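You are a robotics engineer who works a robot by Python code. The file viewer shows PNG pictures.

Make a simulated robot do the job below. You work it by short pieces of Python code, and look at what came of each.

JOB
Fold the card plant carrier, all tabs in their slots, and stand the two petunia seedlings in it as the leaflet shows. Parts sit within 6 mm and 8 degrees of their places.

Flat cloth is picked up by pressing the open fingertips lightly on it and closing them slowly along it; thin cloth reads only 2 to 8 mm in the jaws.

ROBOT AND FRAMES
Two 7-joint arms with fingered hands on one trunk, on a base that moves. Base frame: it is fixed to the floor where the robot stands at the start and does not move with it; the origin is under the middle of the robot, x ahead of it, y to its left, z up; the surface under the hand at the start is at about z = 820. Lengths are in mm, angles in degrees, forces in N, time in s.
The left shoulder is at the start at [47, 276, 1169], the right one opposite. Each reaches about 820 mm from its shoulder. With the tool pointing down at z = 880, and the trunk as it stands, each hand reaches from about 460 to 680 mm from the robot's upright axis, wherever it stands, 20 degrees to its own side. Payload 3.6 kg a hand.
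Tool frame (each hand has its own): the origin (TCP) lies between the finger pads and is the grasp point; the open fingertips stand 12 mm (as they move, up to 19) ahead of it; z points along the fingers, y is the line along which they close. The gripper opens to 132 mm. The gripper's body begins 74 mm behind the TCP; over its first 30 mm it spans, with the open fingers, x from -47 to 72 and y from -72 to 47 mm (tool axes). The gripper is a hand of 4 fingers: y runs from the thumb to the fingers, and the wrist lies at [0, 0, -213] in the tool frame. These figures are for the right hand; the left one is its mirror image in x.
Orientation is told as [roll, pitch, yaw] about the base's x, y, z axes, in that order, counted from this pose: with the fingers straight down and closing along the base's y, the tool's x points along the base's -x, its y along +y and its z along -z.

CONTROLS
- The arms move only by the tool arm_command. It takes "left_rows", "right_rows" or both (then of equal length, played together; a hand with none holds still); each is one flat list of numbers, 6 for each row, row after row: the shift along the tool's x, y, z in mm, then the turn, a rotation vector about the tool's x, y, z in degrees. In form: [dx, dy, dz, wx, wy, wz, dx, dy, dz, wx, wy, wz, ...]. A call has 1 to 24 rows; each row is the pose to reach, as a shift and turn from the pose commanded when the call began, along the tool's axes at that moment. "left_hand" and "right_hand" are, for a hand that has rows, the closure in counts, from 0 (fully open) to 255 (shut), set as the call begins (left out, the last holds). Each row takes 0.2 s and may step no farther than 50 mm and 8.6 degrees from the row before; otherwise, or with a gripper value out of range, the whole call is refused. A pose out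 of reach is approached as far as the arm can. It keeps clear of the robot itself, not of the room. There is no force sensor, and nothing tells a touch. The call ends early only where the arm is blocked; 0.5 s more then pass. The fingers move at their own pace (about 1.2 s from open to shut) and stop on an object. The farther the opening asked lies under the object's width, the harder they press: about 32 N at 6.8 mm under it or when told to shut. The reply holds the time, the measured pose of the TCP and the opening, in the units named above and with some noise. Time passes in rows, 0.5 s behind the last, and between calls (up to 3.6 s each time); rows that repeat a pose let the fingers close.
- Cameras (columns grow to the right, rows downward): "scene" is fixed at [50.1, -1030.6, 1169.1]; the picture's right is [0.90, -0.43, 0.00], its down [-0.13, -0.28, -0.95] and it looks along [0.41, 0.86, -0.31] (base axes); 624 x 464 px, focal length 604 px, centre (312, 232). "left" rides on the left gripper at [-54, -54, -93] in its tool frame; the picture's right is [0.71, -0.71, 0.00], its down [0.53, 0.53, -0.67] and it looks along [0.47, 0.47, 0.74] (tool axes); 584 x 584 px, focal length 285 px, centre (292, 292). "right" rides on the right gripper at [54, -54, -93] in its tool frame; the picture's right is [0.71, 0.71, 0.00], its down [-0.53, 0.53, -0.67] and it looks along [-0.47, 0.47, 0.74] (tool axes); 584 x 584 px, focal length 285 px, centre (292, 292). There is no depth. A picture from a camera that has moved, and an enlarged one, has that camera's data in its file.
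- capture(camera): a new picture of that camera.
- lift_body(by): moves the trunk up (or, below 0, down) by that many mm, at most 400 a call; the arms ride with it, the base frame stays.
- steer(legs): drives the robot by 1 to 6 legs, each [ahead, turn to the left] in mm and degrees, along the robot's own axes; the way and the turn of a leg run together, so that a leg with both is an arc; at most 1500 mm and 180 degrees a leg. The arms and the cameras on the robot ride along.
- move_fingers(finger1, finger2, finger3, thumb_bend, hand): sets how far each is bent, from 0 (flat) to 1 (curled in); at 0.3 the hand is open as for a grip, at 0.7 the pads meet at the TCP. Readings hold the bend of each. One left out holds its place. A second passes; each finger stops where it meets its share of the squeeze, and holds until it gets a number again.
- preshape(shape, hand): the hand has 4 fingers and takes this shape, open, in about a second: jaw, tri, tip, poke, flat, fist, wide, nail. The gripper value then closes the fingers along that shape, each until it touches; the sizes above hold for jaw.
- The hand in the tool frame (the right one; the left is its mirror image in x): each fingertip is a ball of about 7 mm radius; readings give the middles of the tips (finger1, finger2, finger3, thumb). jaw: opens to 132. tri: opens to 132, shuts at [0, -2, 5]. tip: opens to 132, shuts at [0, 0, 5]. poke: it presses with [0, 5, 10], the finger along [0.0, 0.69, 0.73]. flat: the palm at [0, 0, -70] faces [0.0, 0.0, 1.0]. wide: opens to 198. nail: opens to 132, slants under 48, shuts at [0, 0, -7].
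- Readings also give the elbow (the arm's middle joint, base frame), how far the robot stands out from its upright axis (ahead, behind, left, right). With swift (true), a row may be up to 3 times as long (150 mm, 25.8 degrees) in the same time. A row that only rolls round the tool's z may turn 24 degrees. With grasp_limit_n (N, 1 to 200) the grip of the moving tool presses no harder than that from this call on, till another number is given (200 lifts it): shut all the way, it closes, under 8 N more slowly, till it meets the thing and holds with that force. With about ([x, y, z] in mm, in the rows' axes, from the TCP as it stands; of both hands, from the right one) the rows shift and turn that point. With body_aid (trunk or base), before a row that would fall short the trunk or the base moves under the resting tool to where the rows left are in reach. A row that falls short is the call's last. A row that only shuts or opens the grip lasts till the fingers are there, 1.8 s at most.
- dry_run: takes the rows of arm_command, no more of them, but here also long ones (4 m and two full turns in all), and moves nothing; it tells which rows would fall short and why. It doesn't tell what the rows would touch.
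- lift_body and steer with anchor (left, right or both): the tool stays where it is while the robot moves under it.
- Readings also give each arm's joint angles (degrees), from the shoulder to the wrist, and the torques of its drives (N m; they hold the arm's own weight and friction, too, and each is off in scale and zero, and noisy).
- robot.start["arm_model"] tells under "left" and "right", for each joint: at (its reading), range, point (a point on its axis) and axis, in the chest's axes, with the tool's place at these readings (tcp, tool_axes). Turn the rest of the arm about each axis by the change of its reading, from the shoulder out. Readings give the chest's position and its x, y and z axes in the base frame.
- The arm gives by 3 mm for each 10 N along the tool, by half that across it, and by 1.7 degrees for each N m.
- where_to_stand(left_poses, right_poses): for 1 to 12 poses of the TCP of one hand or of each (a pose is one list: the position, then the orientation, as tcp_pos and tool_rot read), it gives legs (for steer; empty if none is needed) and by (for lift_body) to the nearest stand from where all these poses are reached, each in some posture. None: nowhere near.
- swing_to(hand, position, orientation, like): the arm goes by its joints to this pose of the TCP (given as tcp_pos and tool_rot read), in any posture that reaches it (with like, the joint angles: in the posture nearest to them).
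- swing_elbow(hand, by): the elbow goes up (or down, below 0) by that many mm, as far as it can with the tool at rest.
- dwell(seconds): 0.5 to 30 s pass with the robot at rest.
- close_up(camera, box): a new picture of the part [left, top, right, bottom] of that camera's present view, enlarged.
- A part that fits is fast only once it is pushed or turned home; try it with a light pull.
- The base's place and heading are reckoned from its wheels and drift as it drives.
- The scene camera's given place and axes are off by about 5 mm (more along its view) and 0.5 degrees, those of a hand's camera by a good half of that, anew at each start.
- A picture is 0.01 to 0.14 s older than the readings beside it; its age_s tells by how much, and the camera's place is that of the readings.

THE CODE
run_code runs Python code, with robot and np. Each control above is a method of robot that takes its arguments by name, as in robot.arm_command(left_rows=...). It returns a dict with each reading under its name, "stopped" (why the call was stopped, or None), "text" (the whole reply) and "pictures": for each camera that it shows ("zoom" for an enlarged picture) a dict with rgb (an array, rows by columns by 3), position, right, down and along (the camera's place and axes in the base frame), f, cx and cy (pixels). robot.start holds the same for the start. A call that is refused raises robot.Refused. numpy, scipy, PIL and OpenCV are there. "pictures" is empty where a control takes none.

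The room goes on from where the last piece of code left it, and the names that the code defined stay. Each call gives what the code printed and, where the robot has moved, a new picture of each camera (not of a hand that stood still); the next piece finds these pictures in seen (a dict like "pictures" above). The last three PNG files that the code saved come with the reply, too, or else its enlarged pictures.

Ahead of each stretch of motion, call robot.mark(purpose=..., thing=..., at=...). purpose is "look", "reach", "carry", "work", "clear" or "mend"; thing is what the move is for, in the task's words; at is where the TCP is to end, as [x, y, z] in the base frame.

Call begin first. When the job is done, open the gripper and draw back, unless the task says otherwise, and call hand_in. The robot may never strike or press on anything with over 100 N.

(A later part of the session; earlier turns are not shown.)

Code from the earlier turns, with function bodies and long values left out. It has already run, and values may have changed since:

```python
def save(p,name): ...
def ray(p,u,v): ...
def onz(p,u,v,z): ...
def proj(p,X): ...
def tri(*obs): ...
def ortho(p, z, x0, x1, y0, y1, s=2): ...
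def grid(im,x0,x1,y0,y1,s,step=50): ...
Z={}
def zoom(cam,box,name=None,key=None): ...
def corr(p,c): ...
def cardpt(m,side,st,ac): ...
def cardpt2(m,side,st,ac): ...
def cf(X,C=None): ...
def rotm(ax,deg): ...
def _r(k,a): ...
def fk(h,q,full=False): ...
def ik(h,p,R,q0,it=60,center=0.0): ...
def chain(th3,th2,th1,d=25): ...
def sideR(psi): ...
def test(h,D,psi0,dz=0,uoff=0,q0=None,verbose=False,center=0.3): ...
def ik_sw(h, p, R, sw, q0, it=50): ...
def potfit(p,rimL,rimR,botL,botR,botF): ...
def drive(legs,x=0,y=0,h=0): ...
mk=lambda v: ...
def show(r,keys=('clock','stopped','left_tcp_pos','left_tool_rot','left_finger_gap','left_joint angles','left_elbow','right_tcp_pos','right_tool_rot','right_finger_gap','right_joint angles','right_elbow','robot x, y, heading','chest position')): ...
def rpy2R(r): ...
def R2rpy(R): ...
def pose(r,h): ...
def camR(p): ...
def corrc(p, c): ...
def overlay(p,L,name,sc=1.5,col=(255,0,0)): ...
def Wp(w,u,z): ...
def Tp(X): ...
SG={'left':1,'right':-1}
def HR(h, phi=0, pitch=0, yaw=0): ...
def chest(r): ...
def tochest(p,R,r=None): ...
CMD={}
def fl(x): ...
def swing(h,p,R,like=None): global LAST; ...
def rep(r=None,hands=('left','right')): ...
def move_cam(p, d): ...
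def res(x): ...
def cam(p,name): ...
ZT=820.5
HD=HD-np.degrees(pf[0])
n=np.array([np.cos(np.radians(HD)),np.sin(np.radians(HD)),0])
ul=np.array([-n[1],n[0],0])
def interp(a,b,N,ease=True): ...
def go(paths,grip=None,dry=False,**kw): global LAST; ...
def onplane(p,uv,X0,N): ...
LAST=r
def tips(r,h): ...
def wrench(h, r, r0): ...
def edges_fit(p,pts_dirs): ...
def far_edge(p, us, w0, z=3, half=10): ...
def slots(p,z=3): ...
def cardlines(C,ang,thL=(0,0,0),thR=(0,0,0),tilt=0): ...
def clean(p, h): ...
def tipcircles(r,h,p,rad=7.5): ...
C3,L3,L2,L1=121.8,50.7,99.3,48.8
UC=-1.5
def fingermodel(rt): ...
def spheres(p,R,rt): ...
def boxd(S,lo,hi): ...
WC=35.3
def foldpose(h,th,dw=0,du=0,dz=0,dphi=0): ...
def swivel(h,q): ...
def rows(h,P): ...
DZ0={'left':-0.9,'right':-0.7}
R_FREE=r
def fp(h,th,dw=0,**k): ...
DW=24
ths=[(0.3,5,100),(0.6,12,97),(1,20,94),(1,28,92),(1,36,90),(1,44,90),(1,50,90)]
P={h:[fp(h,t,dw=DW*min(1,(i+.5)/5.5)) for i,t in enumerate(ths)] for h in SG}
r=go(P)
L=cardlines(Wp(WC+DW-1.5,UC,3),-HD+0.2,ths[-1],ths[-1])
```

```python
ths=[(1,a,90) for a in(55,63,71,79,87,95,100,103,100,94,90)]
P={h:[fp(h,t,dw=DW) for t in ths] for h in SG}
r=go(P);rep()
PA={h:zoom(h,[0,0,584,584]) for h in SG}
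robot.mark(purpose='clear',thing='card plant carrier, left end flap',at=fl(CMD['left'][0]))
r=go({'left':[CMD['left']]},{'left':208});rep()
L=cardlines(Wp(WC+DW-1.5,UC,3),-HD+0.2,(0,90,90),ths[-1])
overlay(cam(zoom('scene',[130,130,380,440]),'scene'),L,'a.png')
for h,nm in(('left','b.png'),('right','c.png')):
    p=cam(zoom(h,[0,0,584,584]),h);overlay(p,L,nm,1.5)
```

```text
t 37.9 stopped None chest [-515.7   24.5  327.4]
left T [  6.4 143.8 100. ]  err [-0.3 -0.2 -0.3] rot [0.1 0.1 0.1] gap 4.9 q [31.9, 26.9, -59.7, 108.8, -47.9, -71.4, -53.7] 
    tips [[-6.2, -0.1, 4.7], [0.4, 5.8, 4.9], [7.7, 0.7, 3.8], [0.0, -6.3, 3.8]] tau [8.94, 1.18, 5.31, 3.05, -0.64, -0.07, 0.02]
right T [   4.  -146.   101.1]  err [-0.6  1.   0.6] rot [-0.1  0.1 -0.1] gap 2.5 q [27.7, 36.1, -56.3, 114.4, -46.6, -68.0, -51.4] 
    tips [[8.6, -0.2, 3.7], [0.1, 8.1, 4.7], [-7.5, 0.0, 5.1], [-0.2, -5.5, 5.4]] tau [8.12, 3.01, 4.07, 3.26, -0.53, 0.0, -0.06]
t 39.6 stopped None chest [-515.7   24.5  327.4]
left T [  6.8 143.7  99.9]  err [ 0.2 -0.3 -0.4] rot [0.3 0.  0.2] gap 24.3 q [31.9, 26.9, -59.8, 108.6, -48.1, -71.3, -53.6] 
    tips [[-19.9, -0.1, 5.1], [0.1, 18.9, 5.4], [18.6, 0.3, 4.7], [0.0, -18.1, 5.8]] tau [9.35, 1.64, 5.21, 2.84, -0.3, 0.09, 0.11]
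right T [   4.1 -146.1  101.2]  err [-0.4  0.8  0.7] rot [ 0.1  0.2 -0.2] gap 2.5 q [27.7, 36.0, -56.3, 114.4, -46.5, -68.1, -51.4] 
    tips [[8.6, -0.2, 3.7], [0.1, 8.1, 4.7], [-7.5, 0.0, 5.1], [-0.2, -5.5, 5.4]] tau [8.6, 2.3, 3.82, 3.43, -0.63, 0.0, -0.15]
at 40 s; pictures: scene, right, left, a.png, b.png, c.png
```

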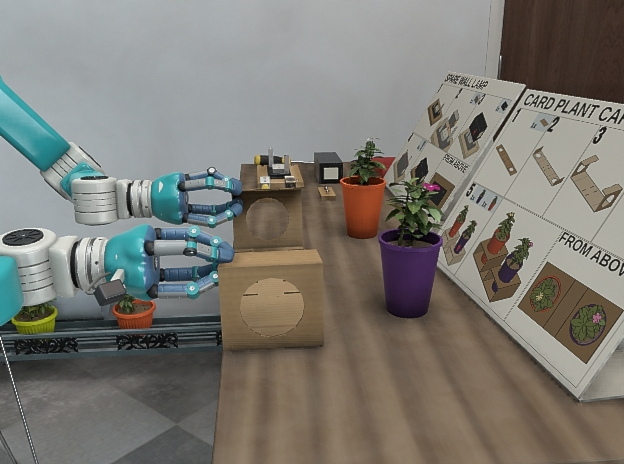

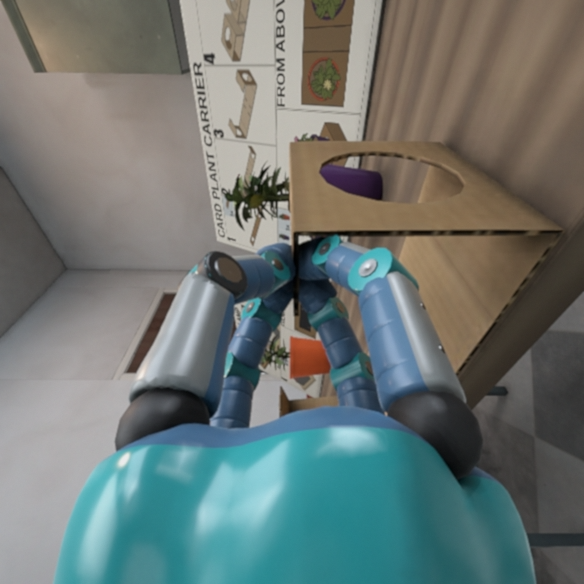

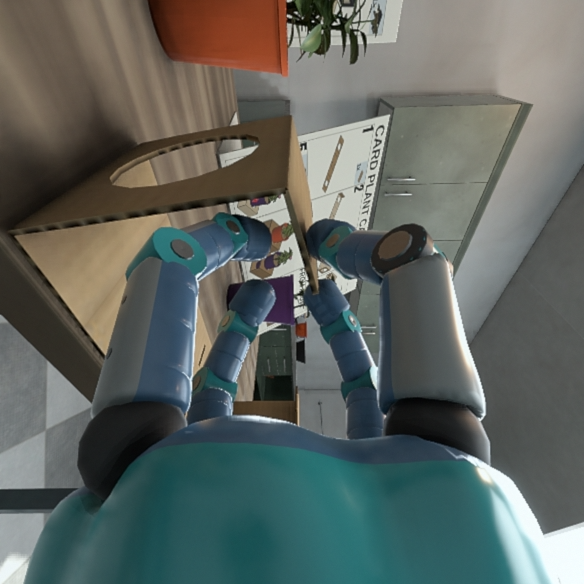

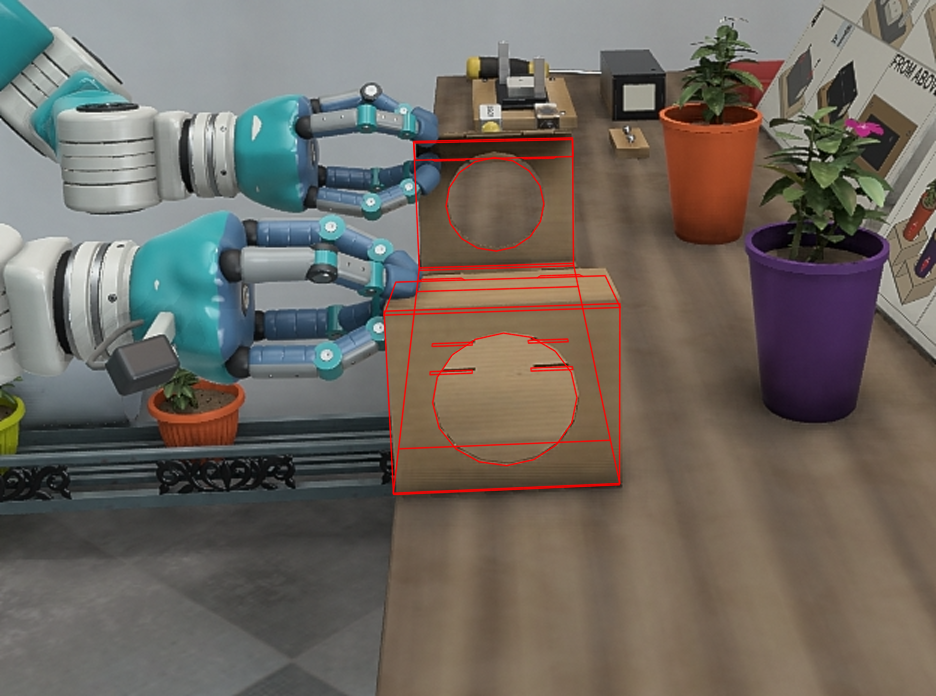

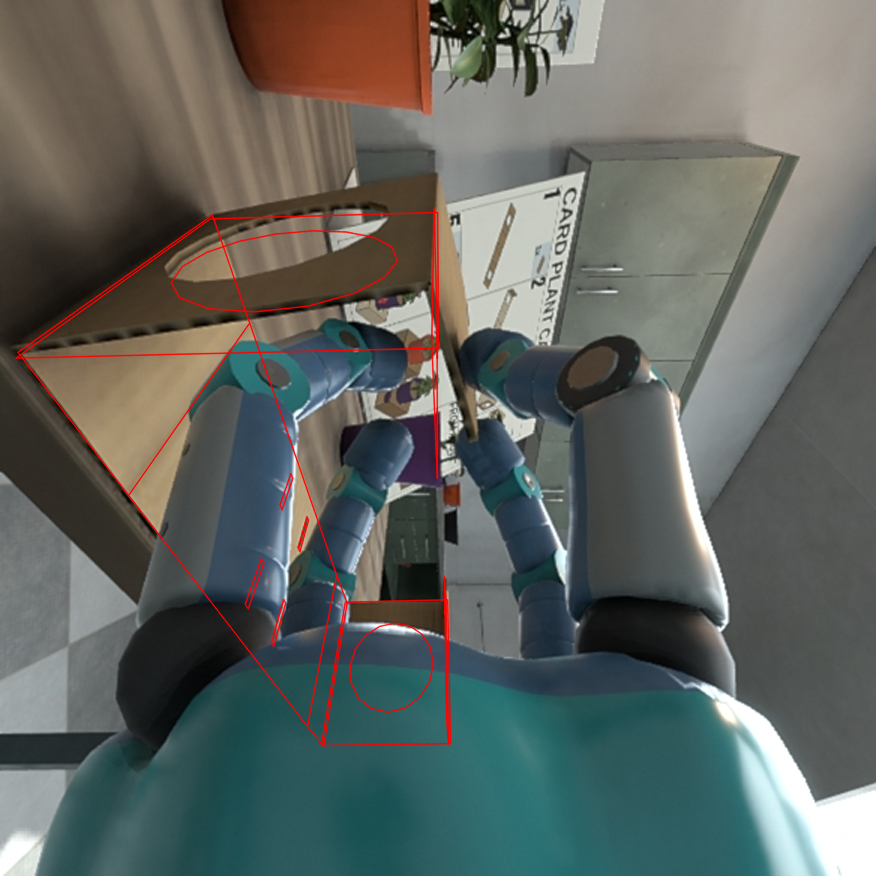

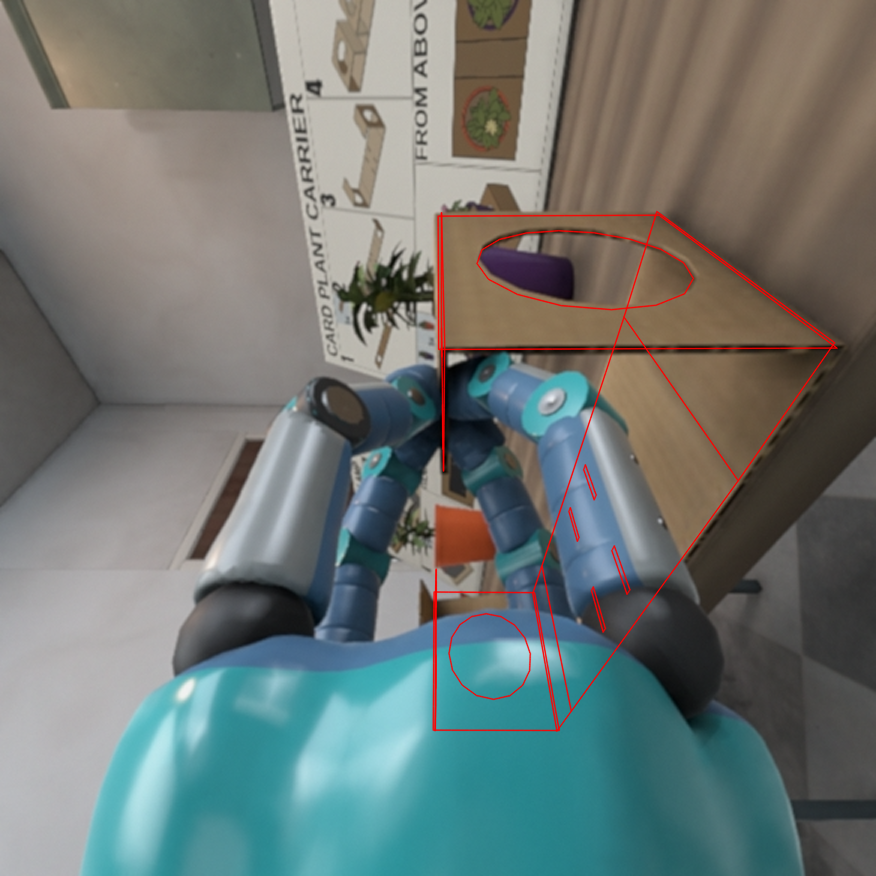

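```python
def fingermodel(rt):
    pip=np.interp(rt,[7,24,73],[39,48,59]);dip=np.interp(rt,[7,24,73],[18,32,69])
    J=np.array([[36,-73,11],[pip,-35,12],[dip,-10,9.5],[rt,5,7.5]]);return np.vstack([np.linspace(a,b,5) for a,b in zip(J[:-1],J[1:])])
def hand_sph(h,p,R,rt):
    S=list(spheres(p,R,rt));s=-SG[h]
    for X,t in[([0,0,-95],22),([30,0,-92],18),([-30,0,-92],18),([0,30,-92],18),([0,-30,-92],18),([0,0,-120],42),([0,0,-160],40),([0,0,-213],50),([54*s,-54,-100],20),([38*s,-38,-112],10)]:
        S.append(np.r_[Tp(p+R@np.array(X,float)),t])
    return np.array(S)
def card_d(S,wc,uc,thL,thR,skip=()):
    d={'base':boxd(S,[wc-57.75,uc-C3,0],[wc+57.75,uc+C3,3])}
    for s,th,nm in((1,thL,'L'),(-1,thR,'R')):
        tb,phi,(c3,c2,c1)=chain(*th,d=L1+3)
        for A,B,k in((c3,c2,'wall'),(c2,c1,'top'),(c1,tb,'flap')):
            e=(B-A);Ln=np.linalg.norm(e);e=e/Ln;X=np.c_[s*(S[:,1]-uc),S[:,2]-1.5]-A
            d[k+nm]=boxd(np.c_[S[:,0],X@e,X@[-e[1],e[0]],S[:,3]],[wc-57.75,0,-1.5],[wc+57.75,Ln,1.5])
    d['table']=boxd(S,[0,-900,-25],[600,900,0]);d={k:v for k,v in d.items() if k not in skip}
    k=min(d,key=d.get);return k,round(float(d[k]),1)
def sph_d(A,B): return round(float((np.linalg.norm(A[:,None,:3]-B[None,:,:3],axis=2)-A[:,None,3]-B[None,:,3]).min()),1)
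def onw(p,uv,w): return Tp(onplane(p,uv,Wp(w,0,0),n))
p=cam(seen['left'],'left');pts=[onw(p,np.array(uv)/1.5,w) for uv,w in(((17,351),.5),((430,286),.5),((474,440),3.5))];print(pts,[round(np.degrees(np.arctan2(*(b-a)[:0:-1])),1) for a,b in zip(pts[:-1],pts[1:])])
WCN=WC+DW-1.5
way=[(6.7,145,104,0,0),(5,147,109,0,0),(-6,148,112,0,0),(-21,146,110,2,1),(-31,133,99,9,3),(-31,115,81,16,6),(-21,99,62,23,8),(-3,89,46,30,10),(17,85,36,34,12),(28,85,30,35,12),(30,85,26.5,35,12),(30,85,23.8,35,12)]
P={'left':[(Wp(*x[:3]),HR('left',180,x[3],x[4])) for x in way]}
for th in((0,78,85),(0,72,75),(0,65,65)): print(th,[card_d(hand_sph('left',*x,24),WCN,UC,th,(1,90,90)) for x in P['left']])
SL=hand_sph('left',*P['left'][-1],24)
print([sph_d(SL,hand_sph('right',*fp('right',(a,90,90),DW),7)) for a in range(0,91,15)],[card_d(SL,WCN,UC,(0,75,80),(a,90,90),('base','table')) for a in(60,75,90)])
print(go(P,dry=True)['text'])
```

```text
[array([  0.5, 171.7,   3.2]), array([  0.5, 184.5,  99.4]), array([  3.5, 138.2, 110.2])] [np.float64(82.4), np.float64(166.9)]
(0, 78, 85) [('flapL', 3.7), ('flapL', 5.4), ('flapL', 2.3), ('flapL', 13.0), ('flapL', 15.2), ('flapL', 20.3), ('flapL', 22.7), ('flapL', 15.8), ('base', 8.6), ('base', 2.7), ('base', -0.8), ('base', -3.5)]
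(0, 72, 75) [('flapL', -8.0), ('flapL', -4.4), ('flapL', -1.2), ('flapL', 8.0), ('flapL', 17.7), ('flapL', 31.9), ('flapL', 32.5), ('base', 18.6), ('base', 8.6), ('base', 2.7), ('base', -0.8), ('base', -3.5)]
(0, 65, 65) [('flapL', 2.4), ('flapL', 0.8), ('flapL', 5.1), ('flapL', 14.6), ('flapL', 32.0), ('flapL', 45.4), ('base', 38.8), ('base', 18.6), ('base', 8.6), ('base', 2.7), ('base', -0.8), ('base', -3.5)]
[156.4, 133.4, 102.0, 73.9, 56.0, 40.2, 37.1] [('wallL', -0.2), ('wallL', -0.2), ('wallL', -0.2)]
every row is in reach
left fingertips at the last pose, as now bent (base frame): [[341.0, -169.0, 831.0], [327.0, -192.0, 831.0], [340.0, -200.0, 853.0], [354.0, -177.0, 853.0]]
at 40 s; pictures: scene
```

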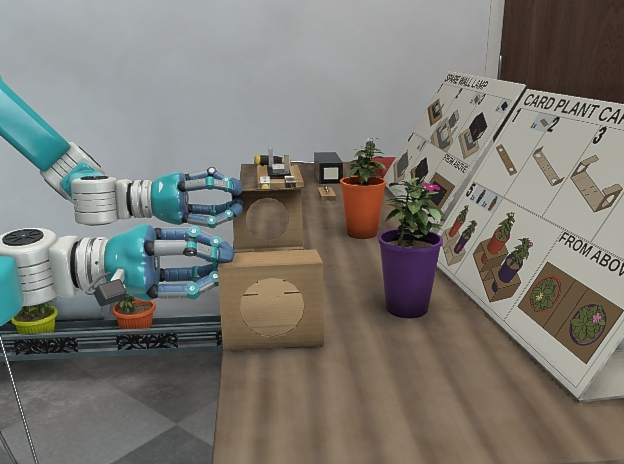

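```python
way=[(6.7,145,103,0,0),(4,147,107,0,0),(-7,148,109,0,0),(-22,146,108,3,1),(-32,131,97,10,3),(-32,111,80,18,6),(-22,93,62,26,8),(-4,81,46,33,10),(16,76,36,38,12),(27,76,29.5,40,12),(29,76,26,40,12),(29,76,22.8,40,12)]
P={'left':[(Wp(*x[:3]),HR('left',180,x[3],x[4])) for x in way]}
robot.mark(purpose='reach',thing='card plant carrier: hold its base down',at=fl(P['left'][-1][0]))
r=go(P,{'left':185});rep();print(tips(r,'left'))
L=cardlines(Wp(WCN,UC,3),-HD+0.2,(0,82,84),(1,90,90))
overlay(cam(zoom('scene',[130,130,380,440]),'scene'),L,'a.png')
overlay(cam(zoom('left',[0,0,584,584]),'left'),L,'b.png',1.5)
```

```text
t 42.5 stopped None chest [-516.1   24.5  327.1]
left T [29.3 74.9 26.6]  err [ 0.3 -1.1  3.8] rot [-0.1  0.1 -0.1] gap 36.0 q [44.2, 20.3, -53.0, 97.7, 6.1, -73.1, -78.0] 
    tips [[-22.9, 0.1, 4.8], [0.3, 22.3, 4.7], [24.8, -0.5, 4.8], [1.0, -25.5, 4.5]] tau [8.68, 1.06, 4.36, 1.2, 0.42, -0.16, 0.08]
right T [   4.  -146.2  101.2]  err [-0.5  0.8  0.7] rot [ 0.1  0.2 -0.2] gap 2.6 q [27.7, 36.0, -56.2, 114.4, -46.5, -68.1, -51.4] 
    tips [[8.6, -0.2, 3.7], [0.1, 8.1, 4.7], [-7.5, 0.0, 5.1], [-0.2, -5.5, 5.4]] tau [9.07, 2.02, 3.74, 3.51, -0.58, -0.06, -0.16]
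[[26.1 92.  11. ]
 [19.7 60.6 11.7]
 [40.6 54.9 37.3]
 [48.1 88.6 38. ]]
at 43 s; pictures: scene, left, a.png, b.png
```

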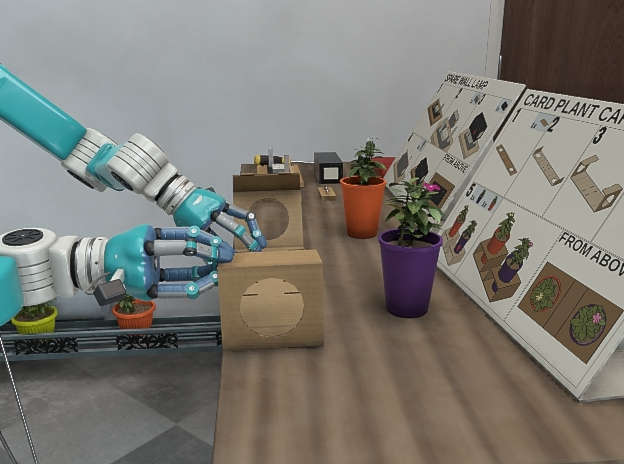

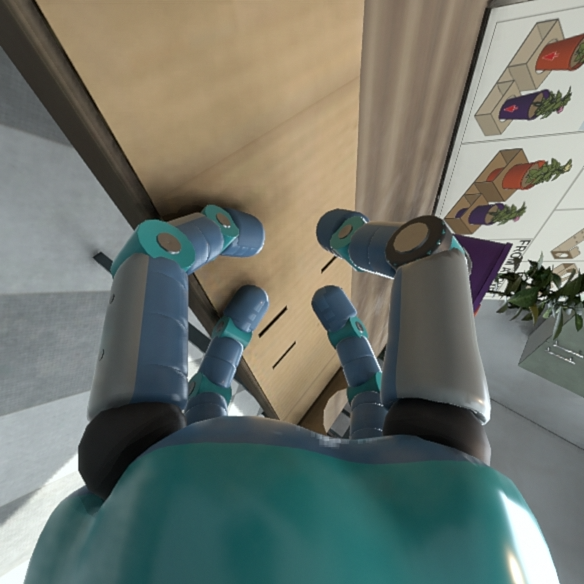

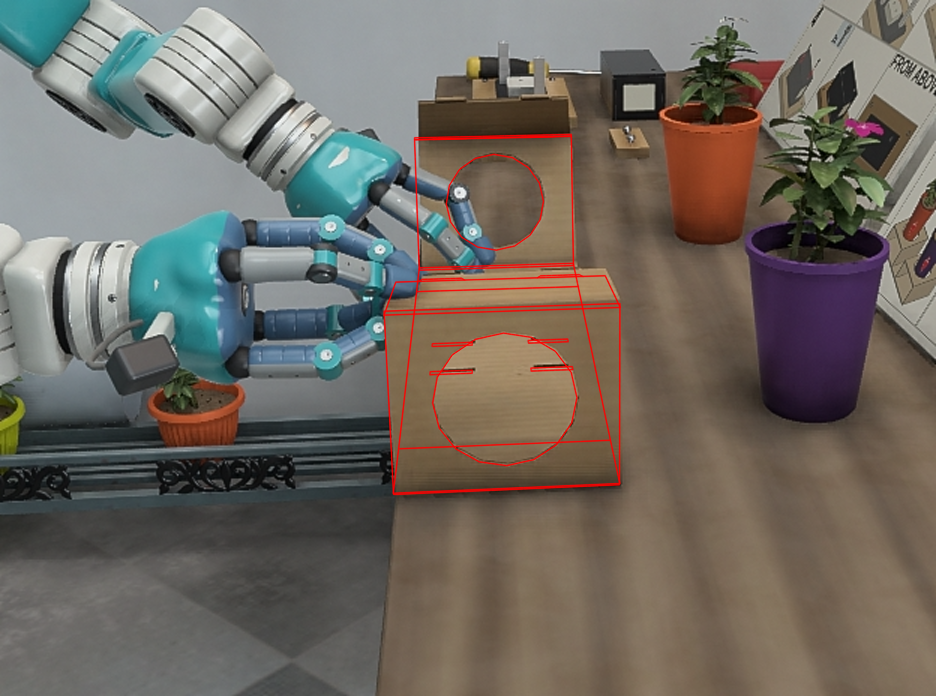

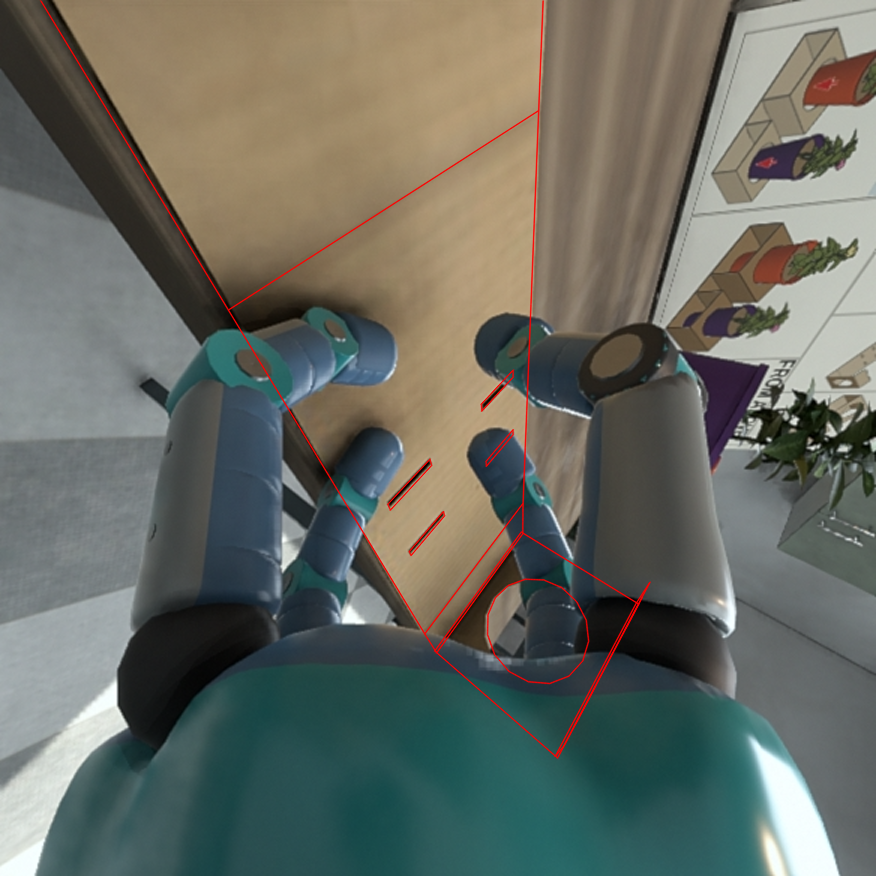

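```python
ths=[(a,90,90) for a in(5,12,20,28,36,44,52,60,68,75,81,84.5)]
P={'right':[fp('right',t,dw=DW) for t in ths]}
print(go(P,dry=True)['text'][:200])
robot.mark(purpose='work',thing='card plant carrier: fold the right wall up, tabs into their slots (step 4)',at=fl(fp('right',(90,90,90),DW)[0]))
r=go(P);rep()
L=cardlines(Wp(WCN,UC,3),-HD+0.2,(0,80,60),ths[-1])
overlay(cam(zoom('scene',[150,150,350,350]),'scene'),L,'a.png')
zoom('left',[230,240,370,380],'b.png','li');zoom('right',[192,100,392,300],'c.png','ri')
```

```text
every row is in reach
right fingertips at the last pose, as now bent (base frame): [[277.0, -286.0, 861.0], [278.0, -286.0, 850.0], [282.0, -276.0, 852.0], [281.0, -277.0, 861.0]]
t 45.4 stopped None chest [-515.9   24.3  327. ]
left T [29.6 73.7 26.8]  err [ 0.6 -2.3  4. ] rot [-0.3 -0.  -0.2] gap 35.9 q [44.2, 20.2, -52.9, 97.8, 6.1, -73.1, -78.0] 
    tips [[-23.6, -0.2, 5.5], [0.2, 25.3, 4.6], [24.8, -0.5, 4.8], [1.0, -25.5, 4.5]] tau [7.77, 1.87, 3.75, 0.79, 0.57, -0.43, 0.08]
right T [  6.2 -26.9  37. ]  err [ 1.7 -0.   1.4] rot [-0.3  0.1 -0.4] gap 2.6 q [46.2, 19.1, -81.7, 90.8, -44.7, -84.6, -117.7] 
    tips [[8.6, -0.2, 3.7], [0.1, 8.1, 4.7], [-6.8, -0.2, 4.6], [-0.2, -5.5, 5.4]] tau [11.15, -1.36, 3.81, 3.29, -0.86, 0.11, -0.13]
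at 45 s; pictures: scene, right, a.png, b.png, c.png
```

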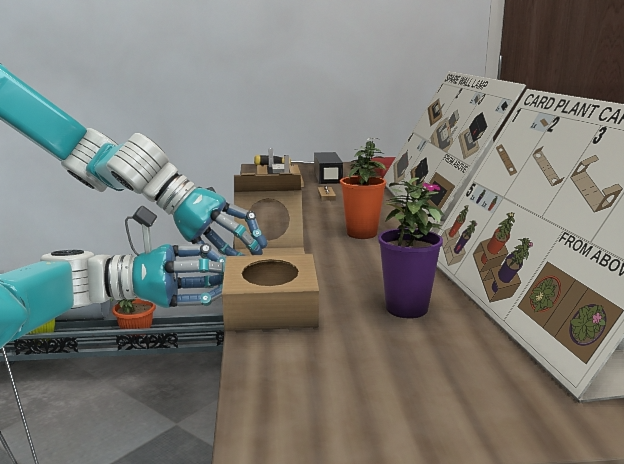

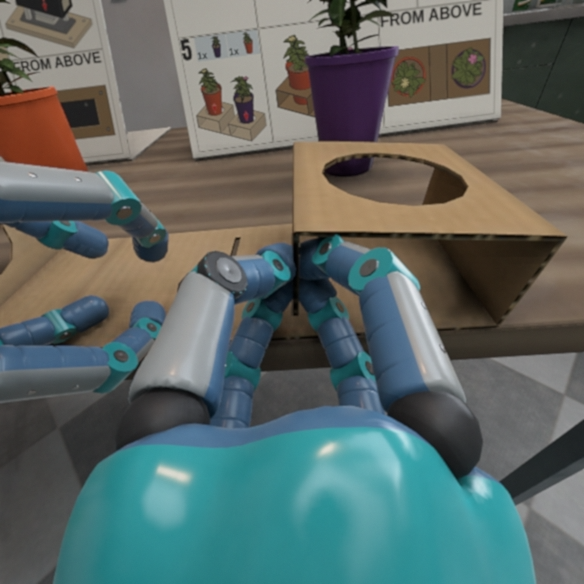

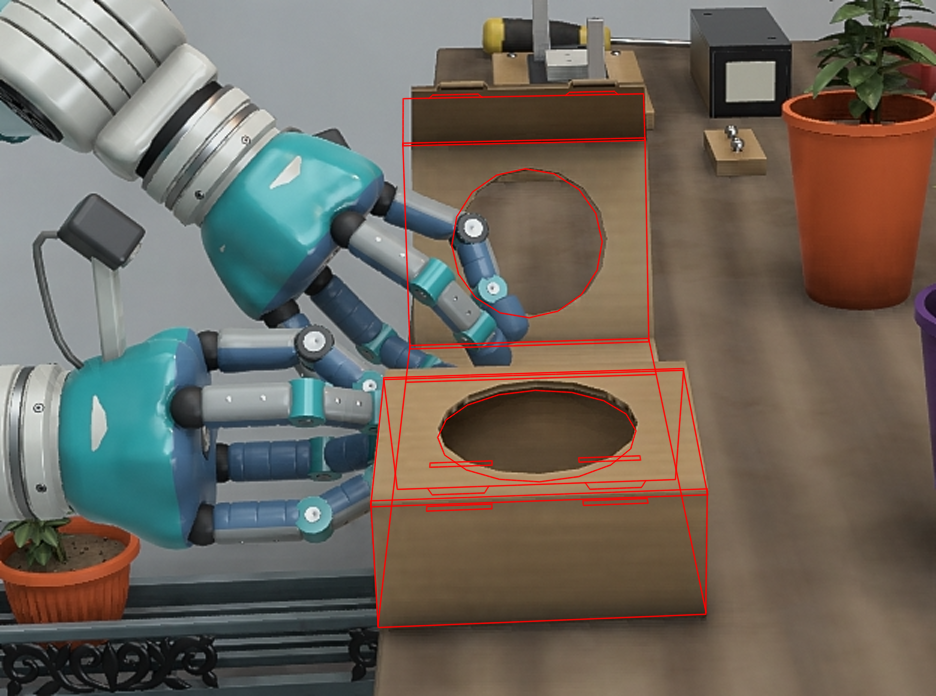

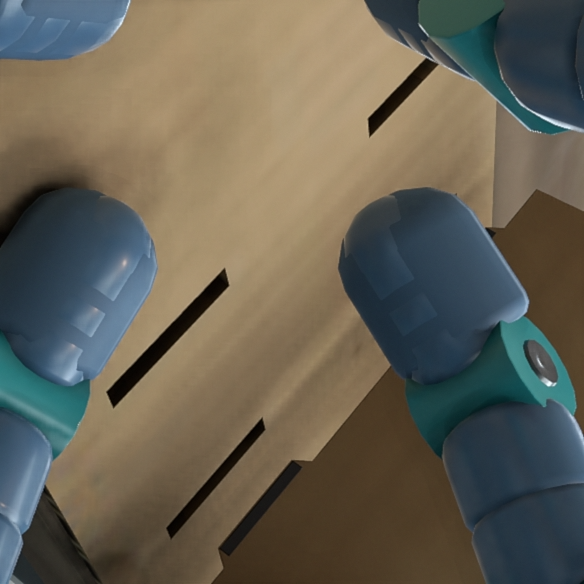

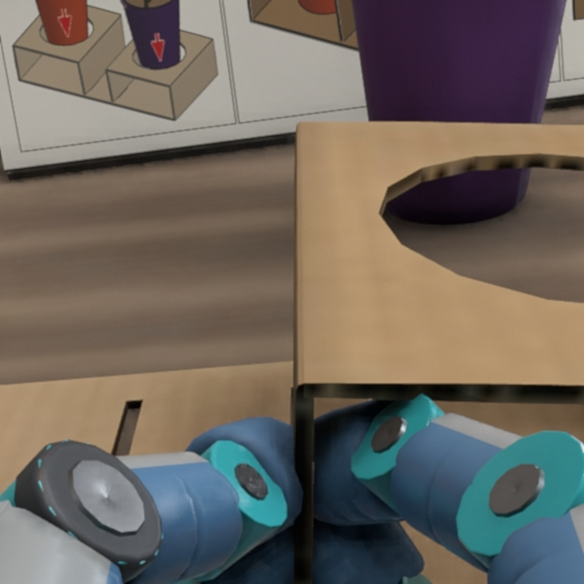

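```python
zoom('right',[222,215,372,365],'a.png','ri2')
pr=cam(Z['ri'],'right');pl=cam(Z['li'],'left')
print('R: left far slot end',[Tp(onz(pr,*uv,ZT+3)) for uv in((126,402),(142,401))])
print('R: flap top near',[onw(pr,uv,0.5) for uv in((292,388),(313,398),(296,560),(311,560))])
print('L: near right slot',[Tp(onz(pl,*uv,ZT+3)) for uv in((167,527),(170,538),(264,429),(262,418))])
print('L: near left slot',[Tp(onz(pl,*uv,ZT+3)) for uv in((107,392),(114,407),(229,285),(226,268))])
for u in(-20,-22,-24): print(u,[Tp(onplane(pl,uv,Wp(0,u,0),ul)) for uv in((219,548),(293,461),(313,461),(537,189))])
```

```text
R: left far slot end [array([101.3,  22. ,   3. ]), array([101.1,  17.6,   3. ])]
R: flap top near [array([  0.5, -27.3,  61.8]), array([  0.5, -29.9,  60.1]), array([  0.5, -25.2,  32.5]), array([  0.5, -27.5,  32.3])]
L: near right slot [array([ 13.9, -19.9,   3. ]), array([ 13.6, -23.7,   3. ]), array([ 38.9, -24.2,   3. ]), array([ 39.1, -20.4,   3. ])]
L: near left slot [array([14.5, 24.2,  3. ]), array([14.4, 20. ,  3. ]), array([39.7, 19.7,  3. ]), array([40. , 23.7,  3. ])]
-20 [array([ 16.3, -20. ,  12.4]), array([ 35.6, -20. ,  12.7]), array([ 37.6, -20. ,  15.5]), array([108.7, -20. ,  15.9])]
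-22 [array([ 16.8, -22. ,  11.6]), array([ 36.3, -22. ,  11.9]), array([ 38.3, -22. ,  14.8]), array([110.1, -22. ,  15.2])]
-24 [array([ 17.2, -24. ,  10.8]), array([ 36.9, -24. ,  11.1]), array([ 38.9, -24. ,  14. ]), array([111.6, -24. ,  14.4])]
at 45 s; pictures: a.png
```

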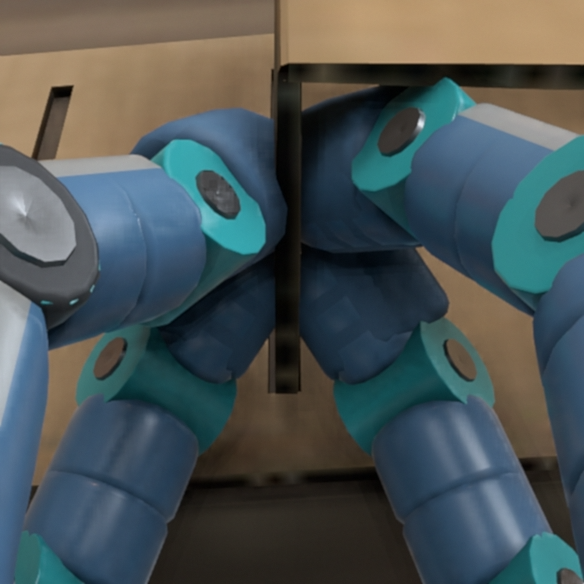

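```python
R_FREE=LAST
P={'right':[fp('right',(86.5,90,90),DW,du=-0.2,dz=-0.4),fp('right',(88.5,90,90),DW,du=-0.4,dz=-0.8),fp('right',(90,90,90),DW,du=-0.4,dz=-1.2),fp('right',(90,90,90),DW,du=-0.4,dz=-2.5)]}
r=go(P);rep();print(wrench('right',r,R_FREE))
zoom('left',[240,290,330,380],'a.png','li');zoom('right',[222,215,372,365],'b.png','ri2')
```

```text
t 46.8 stopped None chest [-516.1   24.5  327. ]
left T [29.7 73.6 27.2]  err [ 0.7 -2.4  4.4] rot [-0.3 -0.1 -0.2] gap 36.0 q [44.2, 20.2, -52.9, 97.8, 6.1, -73.0, -78.0] 
    tips [[-24.9, 0.0, 5.1], [0.3, 26.0, 5.2], [24.8, -0.5, 4.8], [1.0, -25.5, 4.5]] tau [7.5, 1.88, 3.4, 0.56, 0.73, -0.56, 0.07]
right T [  5.8 -24.8  25.8]  err [ 1.2 -0.4  2.1] rot [ 0.1 -0.2 -0.4] gap 2.6 q [46.5, 18.0, -83.5, 88.0, -45.1, -84.6, -120.4] 
    tips [[8.6, -0.2, 3.7], [0.1, 8.1, 4.7], [-5.5, 0.8, 3.7], [-0.2, -5.5, 5.4]] tau [9.71, -1.29, 3.09, 2.47, -0.19, 0.03, -0.09]
([-0.0, -0.5, -3.1], [0.03, -0.02, -0.12])
at 47 s; pictures: scene, right, a.png, b.png
```

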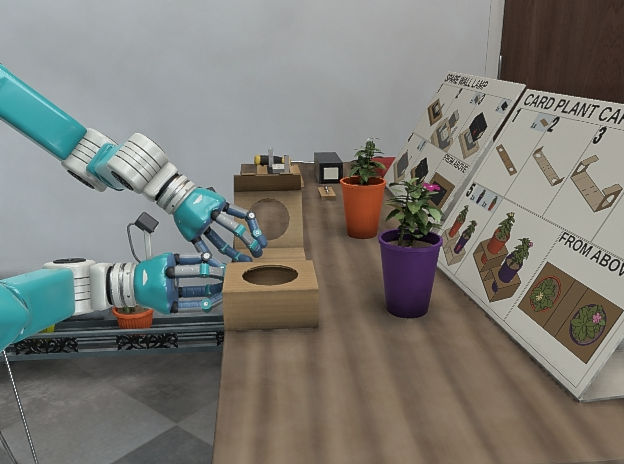

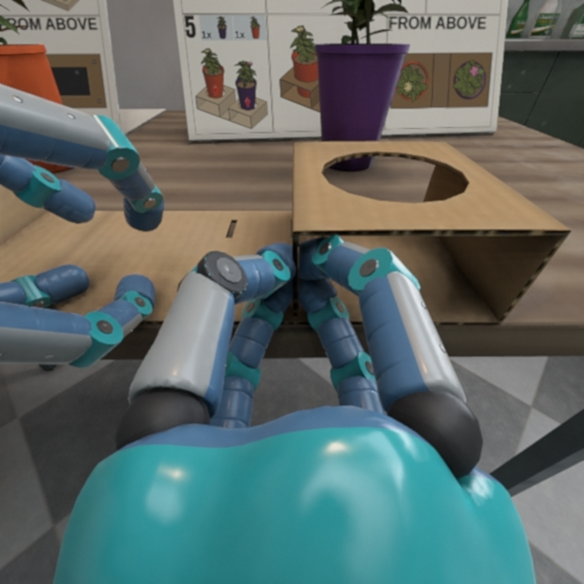

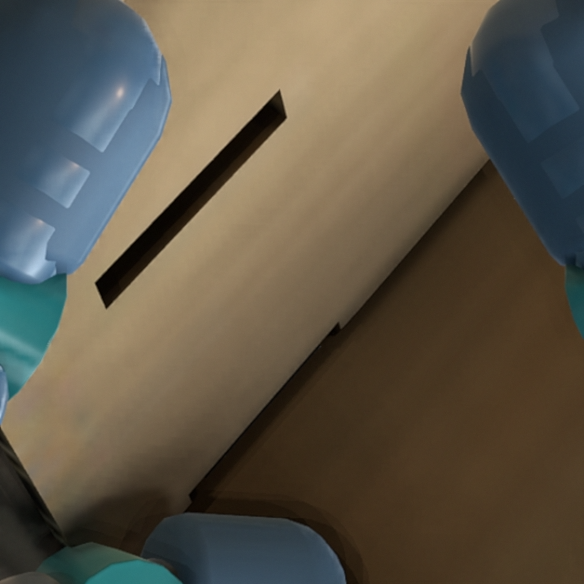

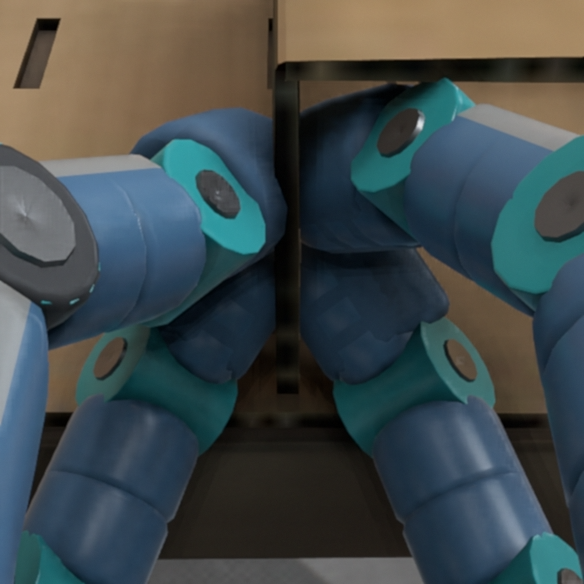

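```python
r=go({'right':[fp('right',(90,90,90),DW,du=-0.4,dz=d) for d in(-4.5,-6.5)]});rep();print(wrench('right',r,R_FREE))
zoom('left',[240,290,330,380],'a.png','li');zoom('right',[222,215,372,365],'b.png','ri2')
```

```text
t 47.7 stopped None chest [-517.2   25.   327.3]
left T [28.1 72.7 27.2]  err [-0.9 -3.3  4.4] rot [-0.3 -0.1 -0.3] gap 35.9 q [44.2, 20.2, -52.9, 97.7, 6.0, -72.9, -78.0] 
    tips [[-25.5, 0.0, 4.8], [0.0, 24.7, 6.5], [24.8, -0.5, 4.8], [1.0, -25.5, 4.5]] tau [7.33, 1.28, 3.47, 0.29, 0.6, -0.79, 0.13]
right T [  5.9 -24.7  25.6]  err [ 1.3 -0.3  5.9] rot [-0.  -0.8 -0.3] gap 2.6 q [46.5, 17.8, -83.6, 87.4, -45.5, -84.5, -120.0] 
    tips [[8.6, -0.2, 3.7], [0.1, 8.1, 4.7], [-5.5, 0.8, 3.7], [-0.2, -5.5, 5.4]] tau [6.35, -0.48, 1.26, 1.54, 1.45, 0.76, 0.0]
([1.3, 0.1, -10.9], [0.12, 0.07, 0.01])
at 48 s; pictures: scene, a.png, b.png
```

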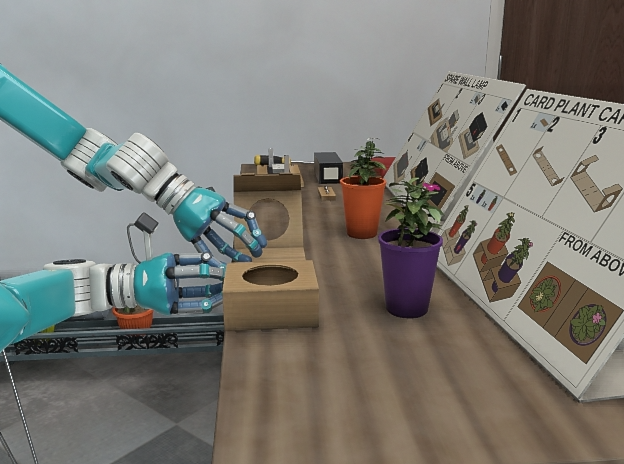

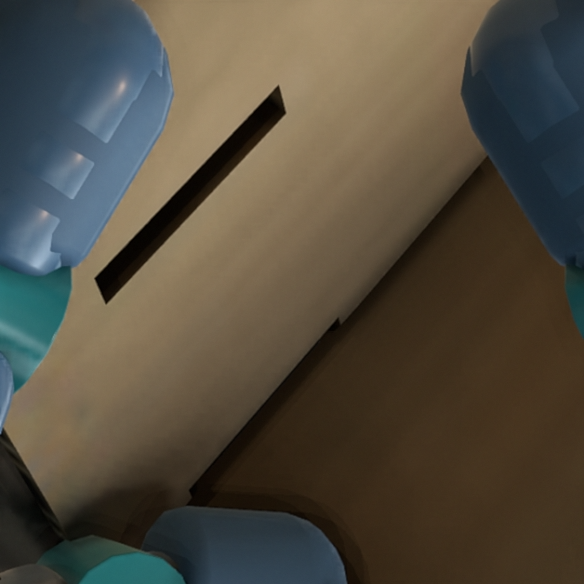

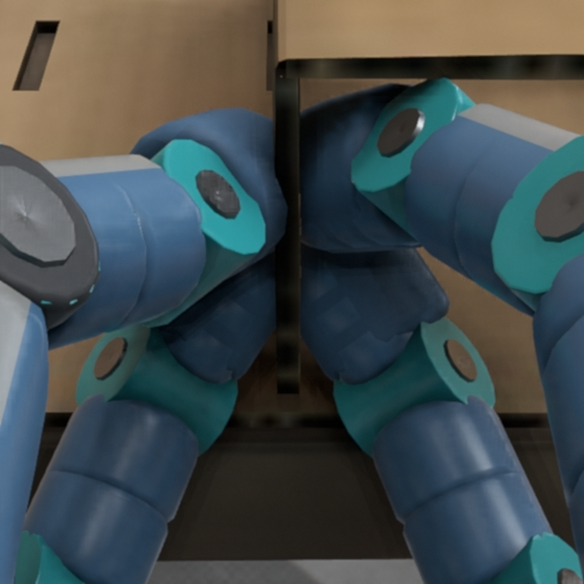

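```python
Rr=HR('right',270)
pw=Wp(3,-124,26)
tst={'right':[(Wp(-22,-24.4,25.5),Rr),(Wp(-22,-124,26),Rr),(pw,Rr),(pw,Rr),(pw,Rr),(pw,Rr),(pw,Rr)],'left':[CMD['left'],CMD['left'],CMD['left'],(Wp(-30,140,120),HR('left',135)),fp('left',(0,90,90),DW),fp('left',(45,90,90),DW),fp('left',(90,90,90),DW)]}
print(go(tst,dry=True)['text'][:300]);print(sph_d(hand_sph('right',pw,Rr,7),hand_sph('left',*tst['left'][-1],7)))
robot.mark(purpose='clear',thing='card plant carrier, right end flap',at=fl(Wp(-20,-24.4,25.5)))
a=(Wp(4.6,-24.4,25),Rr)
r=go({'right':[a]})
r=go({'right':[a,a,(Wp(0,-24.4,25.3),Rr),(Wp(-9,-24.4,25.5),Rr),(Wp(-19,-28,25.7),Rr),(Wp(-24,-45,26),Rr),(Wp(-24,-75,26),Rr),(Wp(-24,-105,26),Rr),(Wp(-22,-121,26),Rr),(Wp(-19,-124,26),Rr)]},{'right':220});rep()
zoom('left',[240,290,330,380],'a.png','li');zoom('right',[40,120,400,380],'b.png','ri2')
```

```text
every row is in reach
left fingertips at the last pose, as now bent (base frame): [[304.0, -219.0, 865.0], [305.0, -220.0, 829.0], [292.0, -253.0, 829.0], [292.0, -253.0, 864.0]]
right fingertips at the last pose, as now bent (base frame): [[242.0, -377.0, 852.0], [243.0, -377.0, 841.0], [246.0, -36
45.0
t 51.5 stopped None chest [-516.5   26.1  326.7]
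left T [28.2 73.  26.7]  err [-0.8 -3.   3.9] rot [-0.1  0.1 -0.2] gap 35.6 q [44.3, 20.3, -52.9, 97.8, 6.2, -73.2, -78.0] 
    tips [[-24.9, -0.8, 4.6], [0.0, 25.1, 5.1], [24.8, -0.5, 4.8], [0.3, -25.8, 6.4]] tau [7.65, 1.34, 3.69, 0.23, 0.54, -0.54, 0.13]
right T [ -18.4 -125.5   27.3]  err [ 0.6 -1.5  1.3] rot [ 0.2 -0.2  0.1] gap 18.3 q [42.8, 35.9, -85.9, 104.2, -47.7, -85.0, -117.0] 
    tips [[15.8, 0.5, 4.9], [0.2, 15.7, 4.7], [-15.7, 0.3, 5.4], [0.8, -16.6, 4.7]] tau [10.45, 2.03, 4.5, 2.31, -0.68, -0.26, -0.1]
at 52 s; pictures: scene, right, a.png, b.png
```

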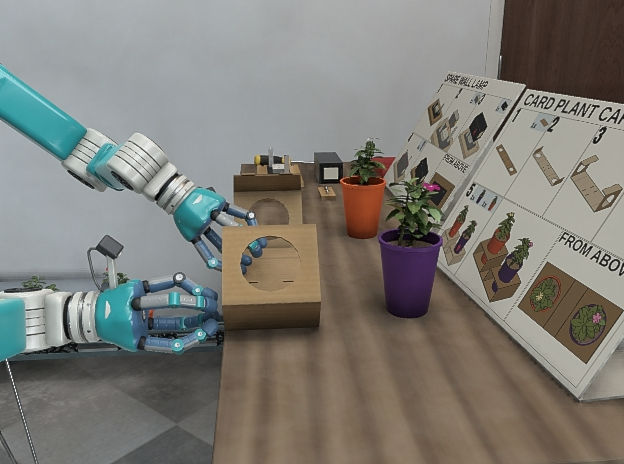

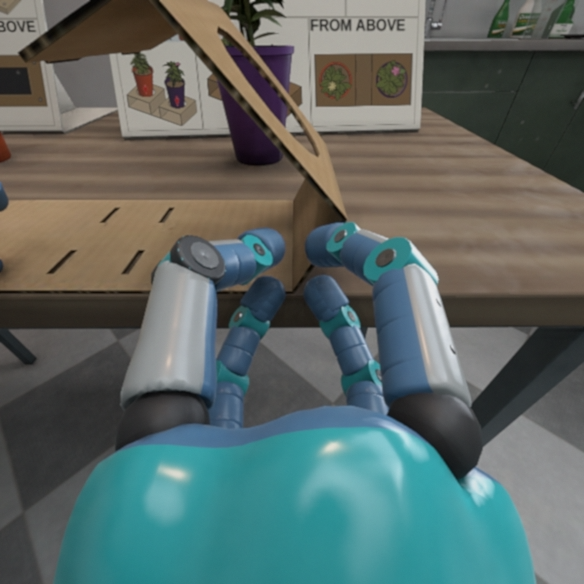

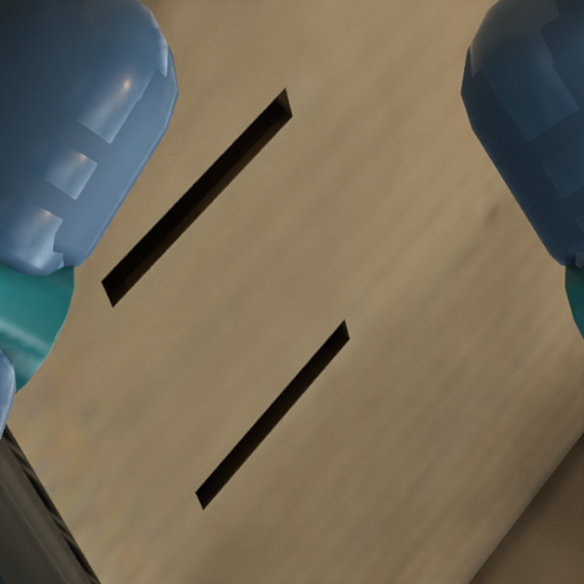

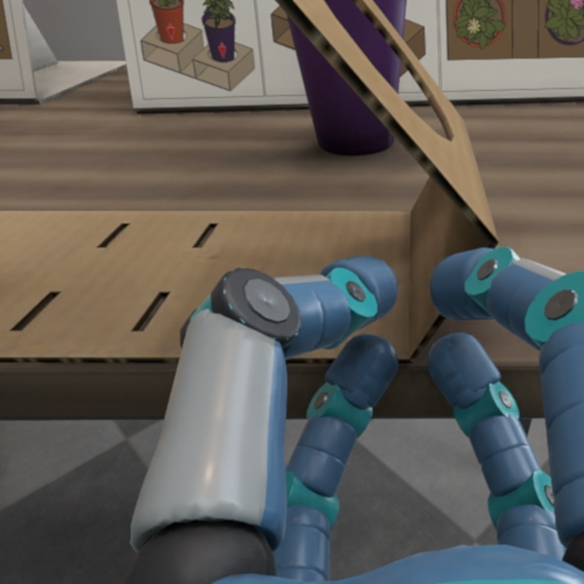

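```python
p=zoom('right',[0,0,360,360],'a.png','rs')
zoom('scene',[200,200,340,340],'b.png','ss')
zoom('left',[230,240,450,460],'c.png','ls')
```

```text
at 52 s; pictures: a.png, b.png, c.png
```

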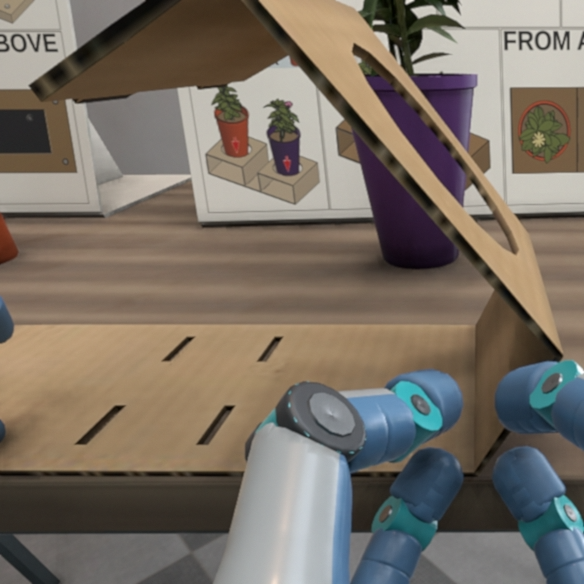

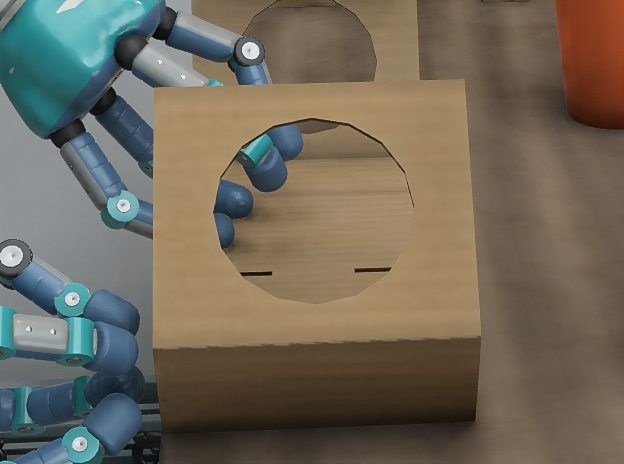

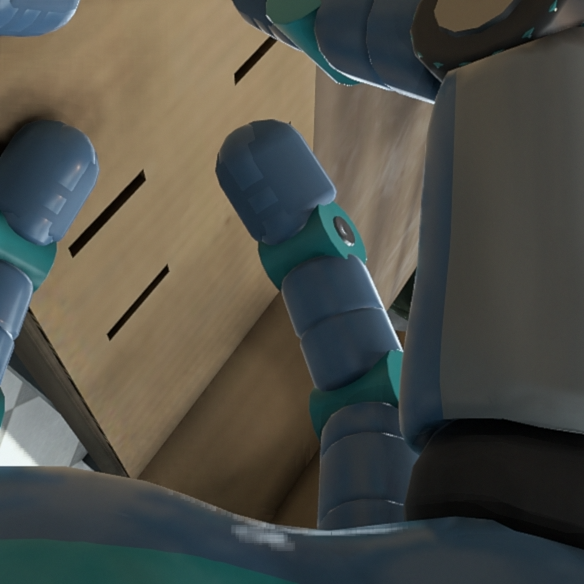

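```python
p=cam(clean(Z['rs'],'right'),'right') if False else cam(Z['rs'],'right')
print('slots',[Tp(onz(p,*uv,ZT+3)) for uv in((188,337),(276,337),(85,443),(204,444))],'near edge',[Tp(onz(p,*uv,ZT+3)) for uv in((100,471),(240,471))],'far',Tp(onz(p,475,324,ZT+3)))
we=0.3
pts={'c3':onw(p,(477,474),we),'c2':onw(p,(559,360),we),'top':onw(p,(250,0),we),'flapmid':onw(p,(163,0),we+.7),'end':onw(p,(35,90),we+3)};print(pts)
ang=lambda a,b:np.degrees(np.arctan2(b[2]-a[2],-(b[1]-a[1])))%360
print(ang(pts['c3'],pts['c2']),ang(pts['c2'],pts['top']),ang(pts['flapmid'],pts['end']))
ps=cam(Z['ss'],'scene');print([onw(ps,uv,w) for uv,w in(((153,87),we),((465,79),we+115.5),((153,349),we),((481,336),we+115.5))])
```

```text
slots [array([99.7, 21.1,  3. ]), array([ 99.7, -22.8,   3. ]), array([14.3, 18.9,  3. ]), array([ 13.8, -24.4,   3. ])] near edge [array([-0.9,  4.3,  3. ]), array([ -0.9, -42.9,   3. ])] far [ 114.8 -122.1    3. ]
{'c3': array([   0.3, -122.8,    0.7]), 'c2': array([   0.3, -145.5,   43.5]), 'top': array([  0.3, -82. , 114. ]), 'flapmid': array([  1. , -66.2, 114. ]), 'end': array([  3.3, -33.7, 101.6])}
62.05370257290173 132.03386195600476 200.94952955566143
[array([  0.3, -78.1, 121.3]), array([115.8, -85.8, 123.5]), array([   0.3, -145.8,   46.3]), array([ 115.8, -146. ,   46.5])]
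at 52 s; pictures: none, as the robot has not moved
```

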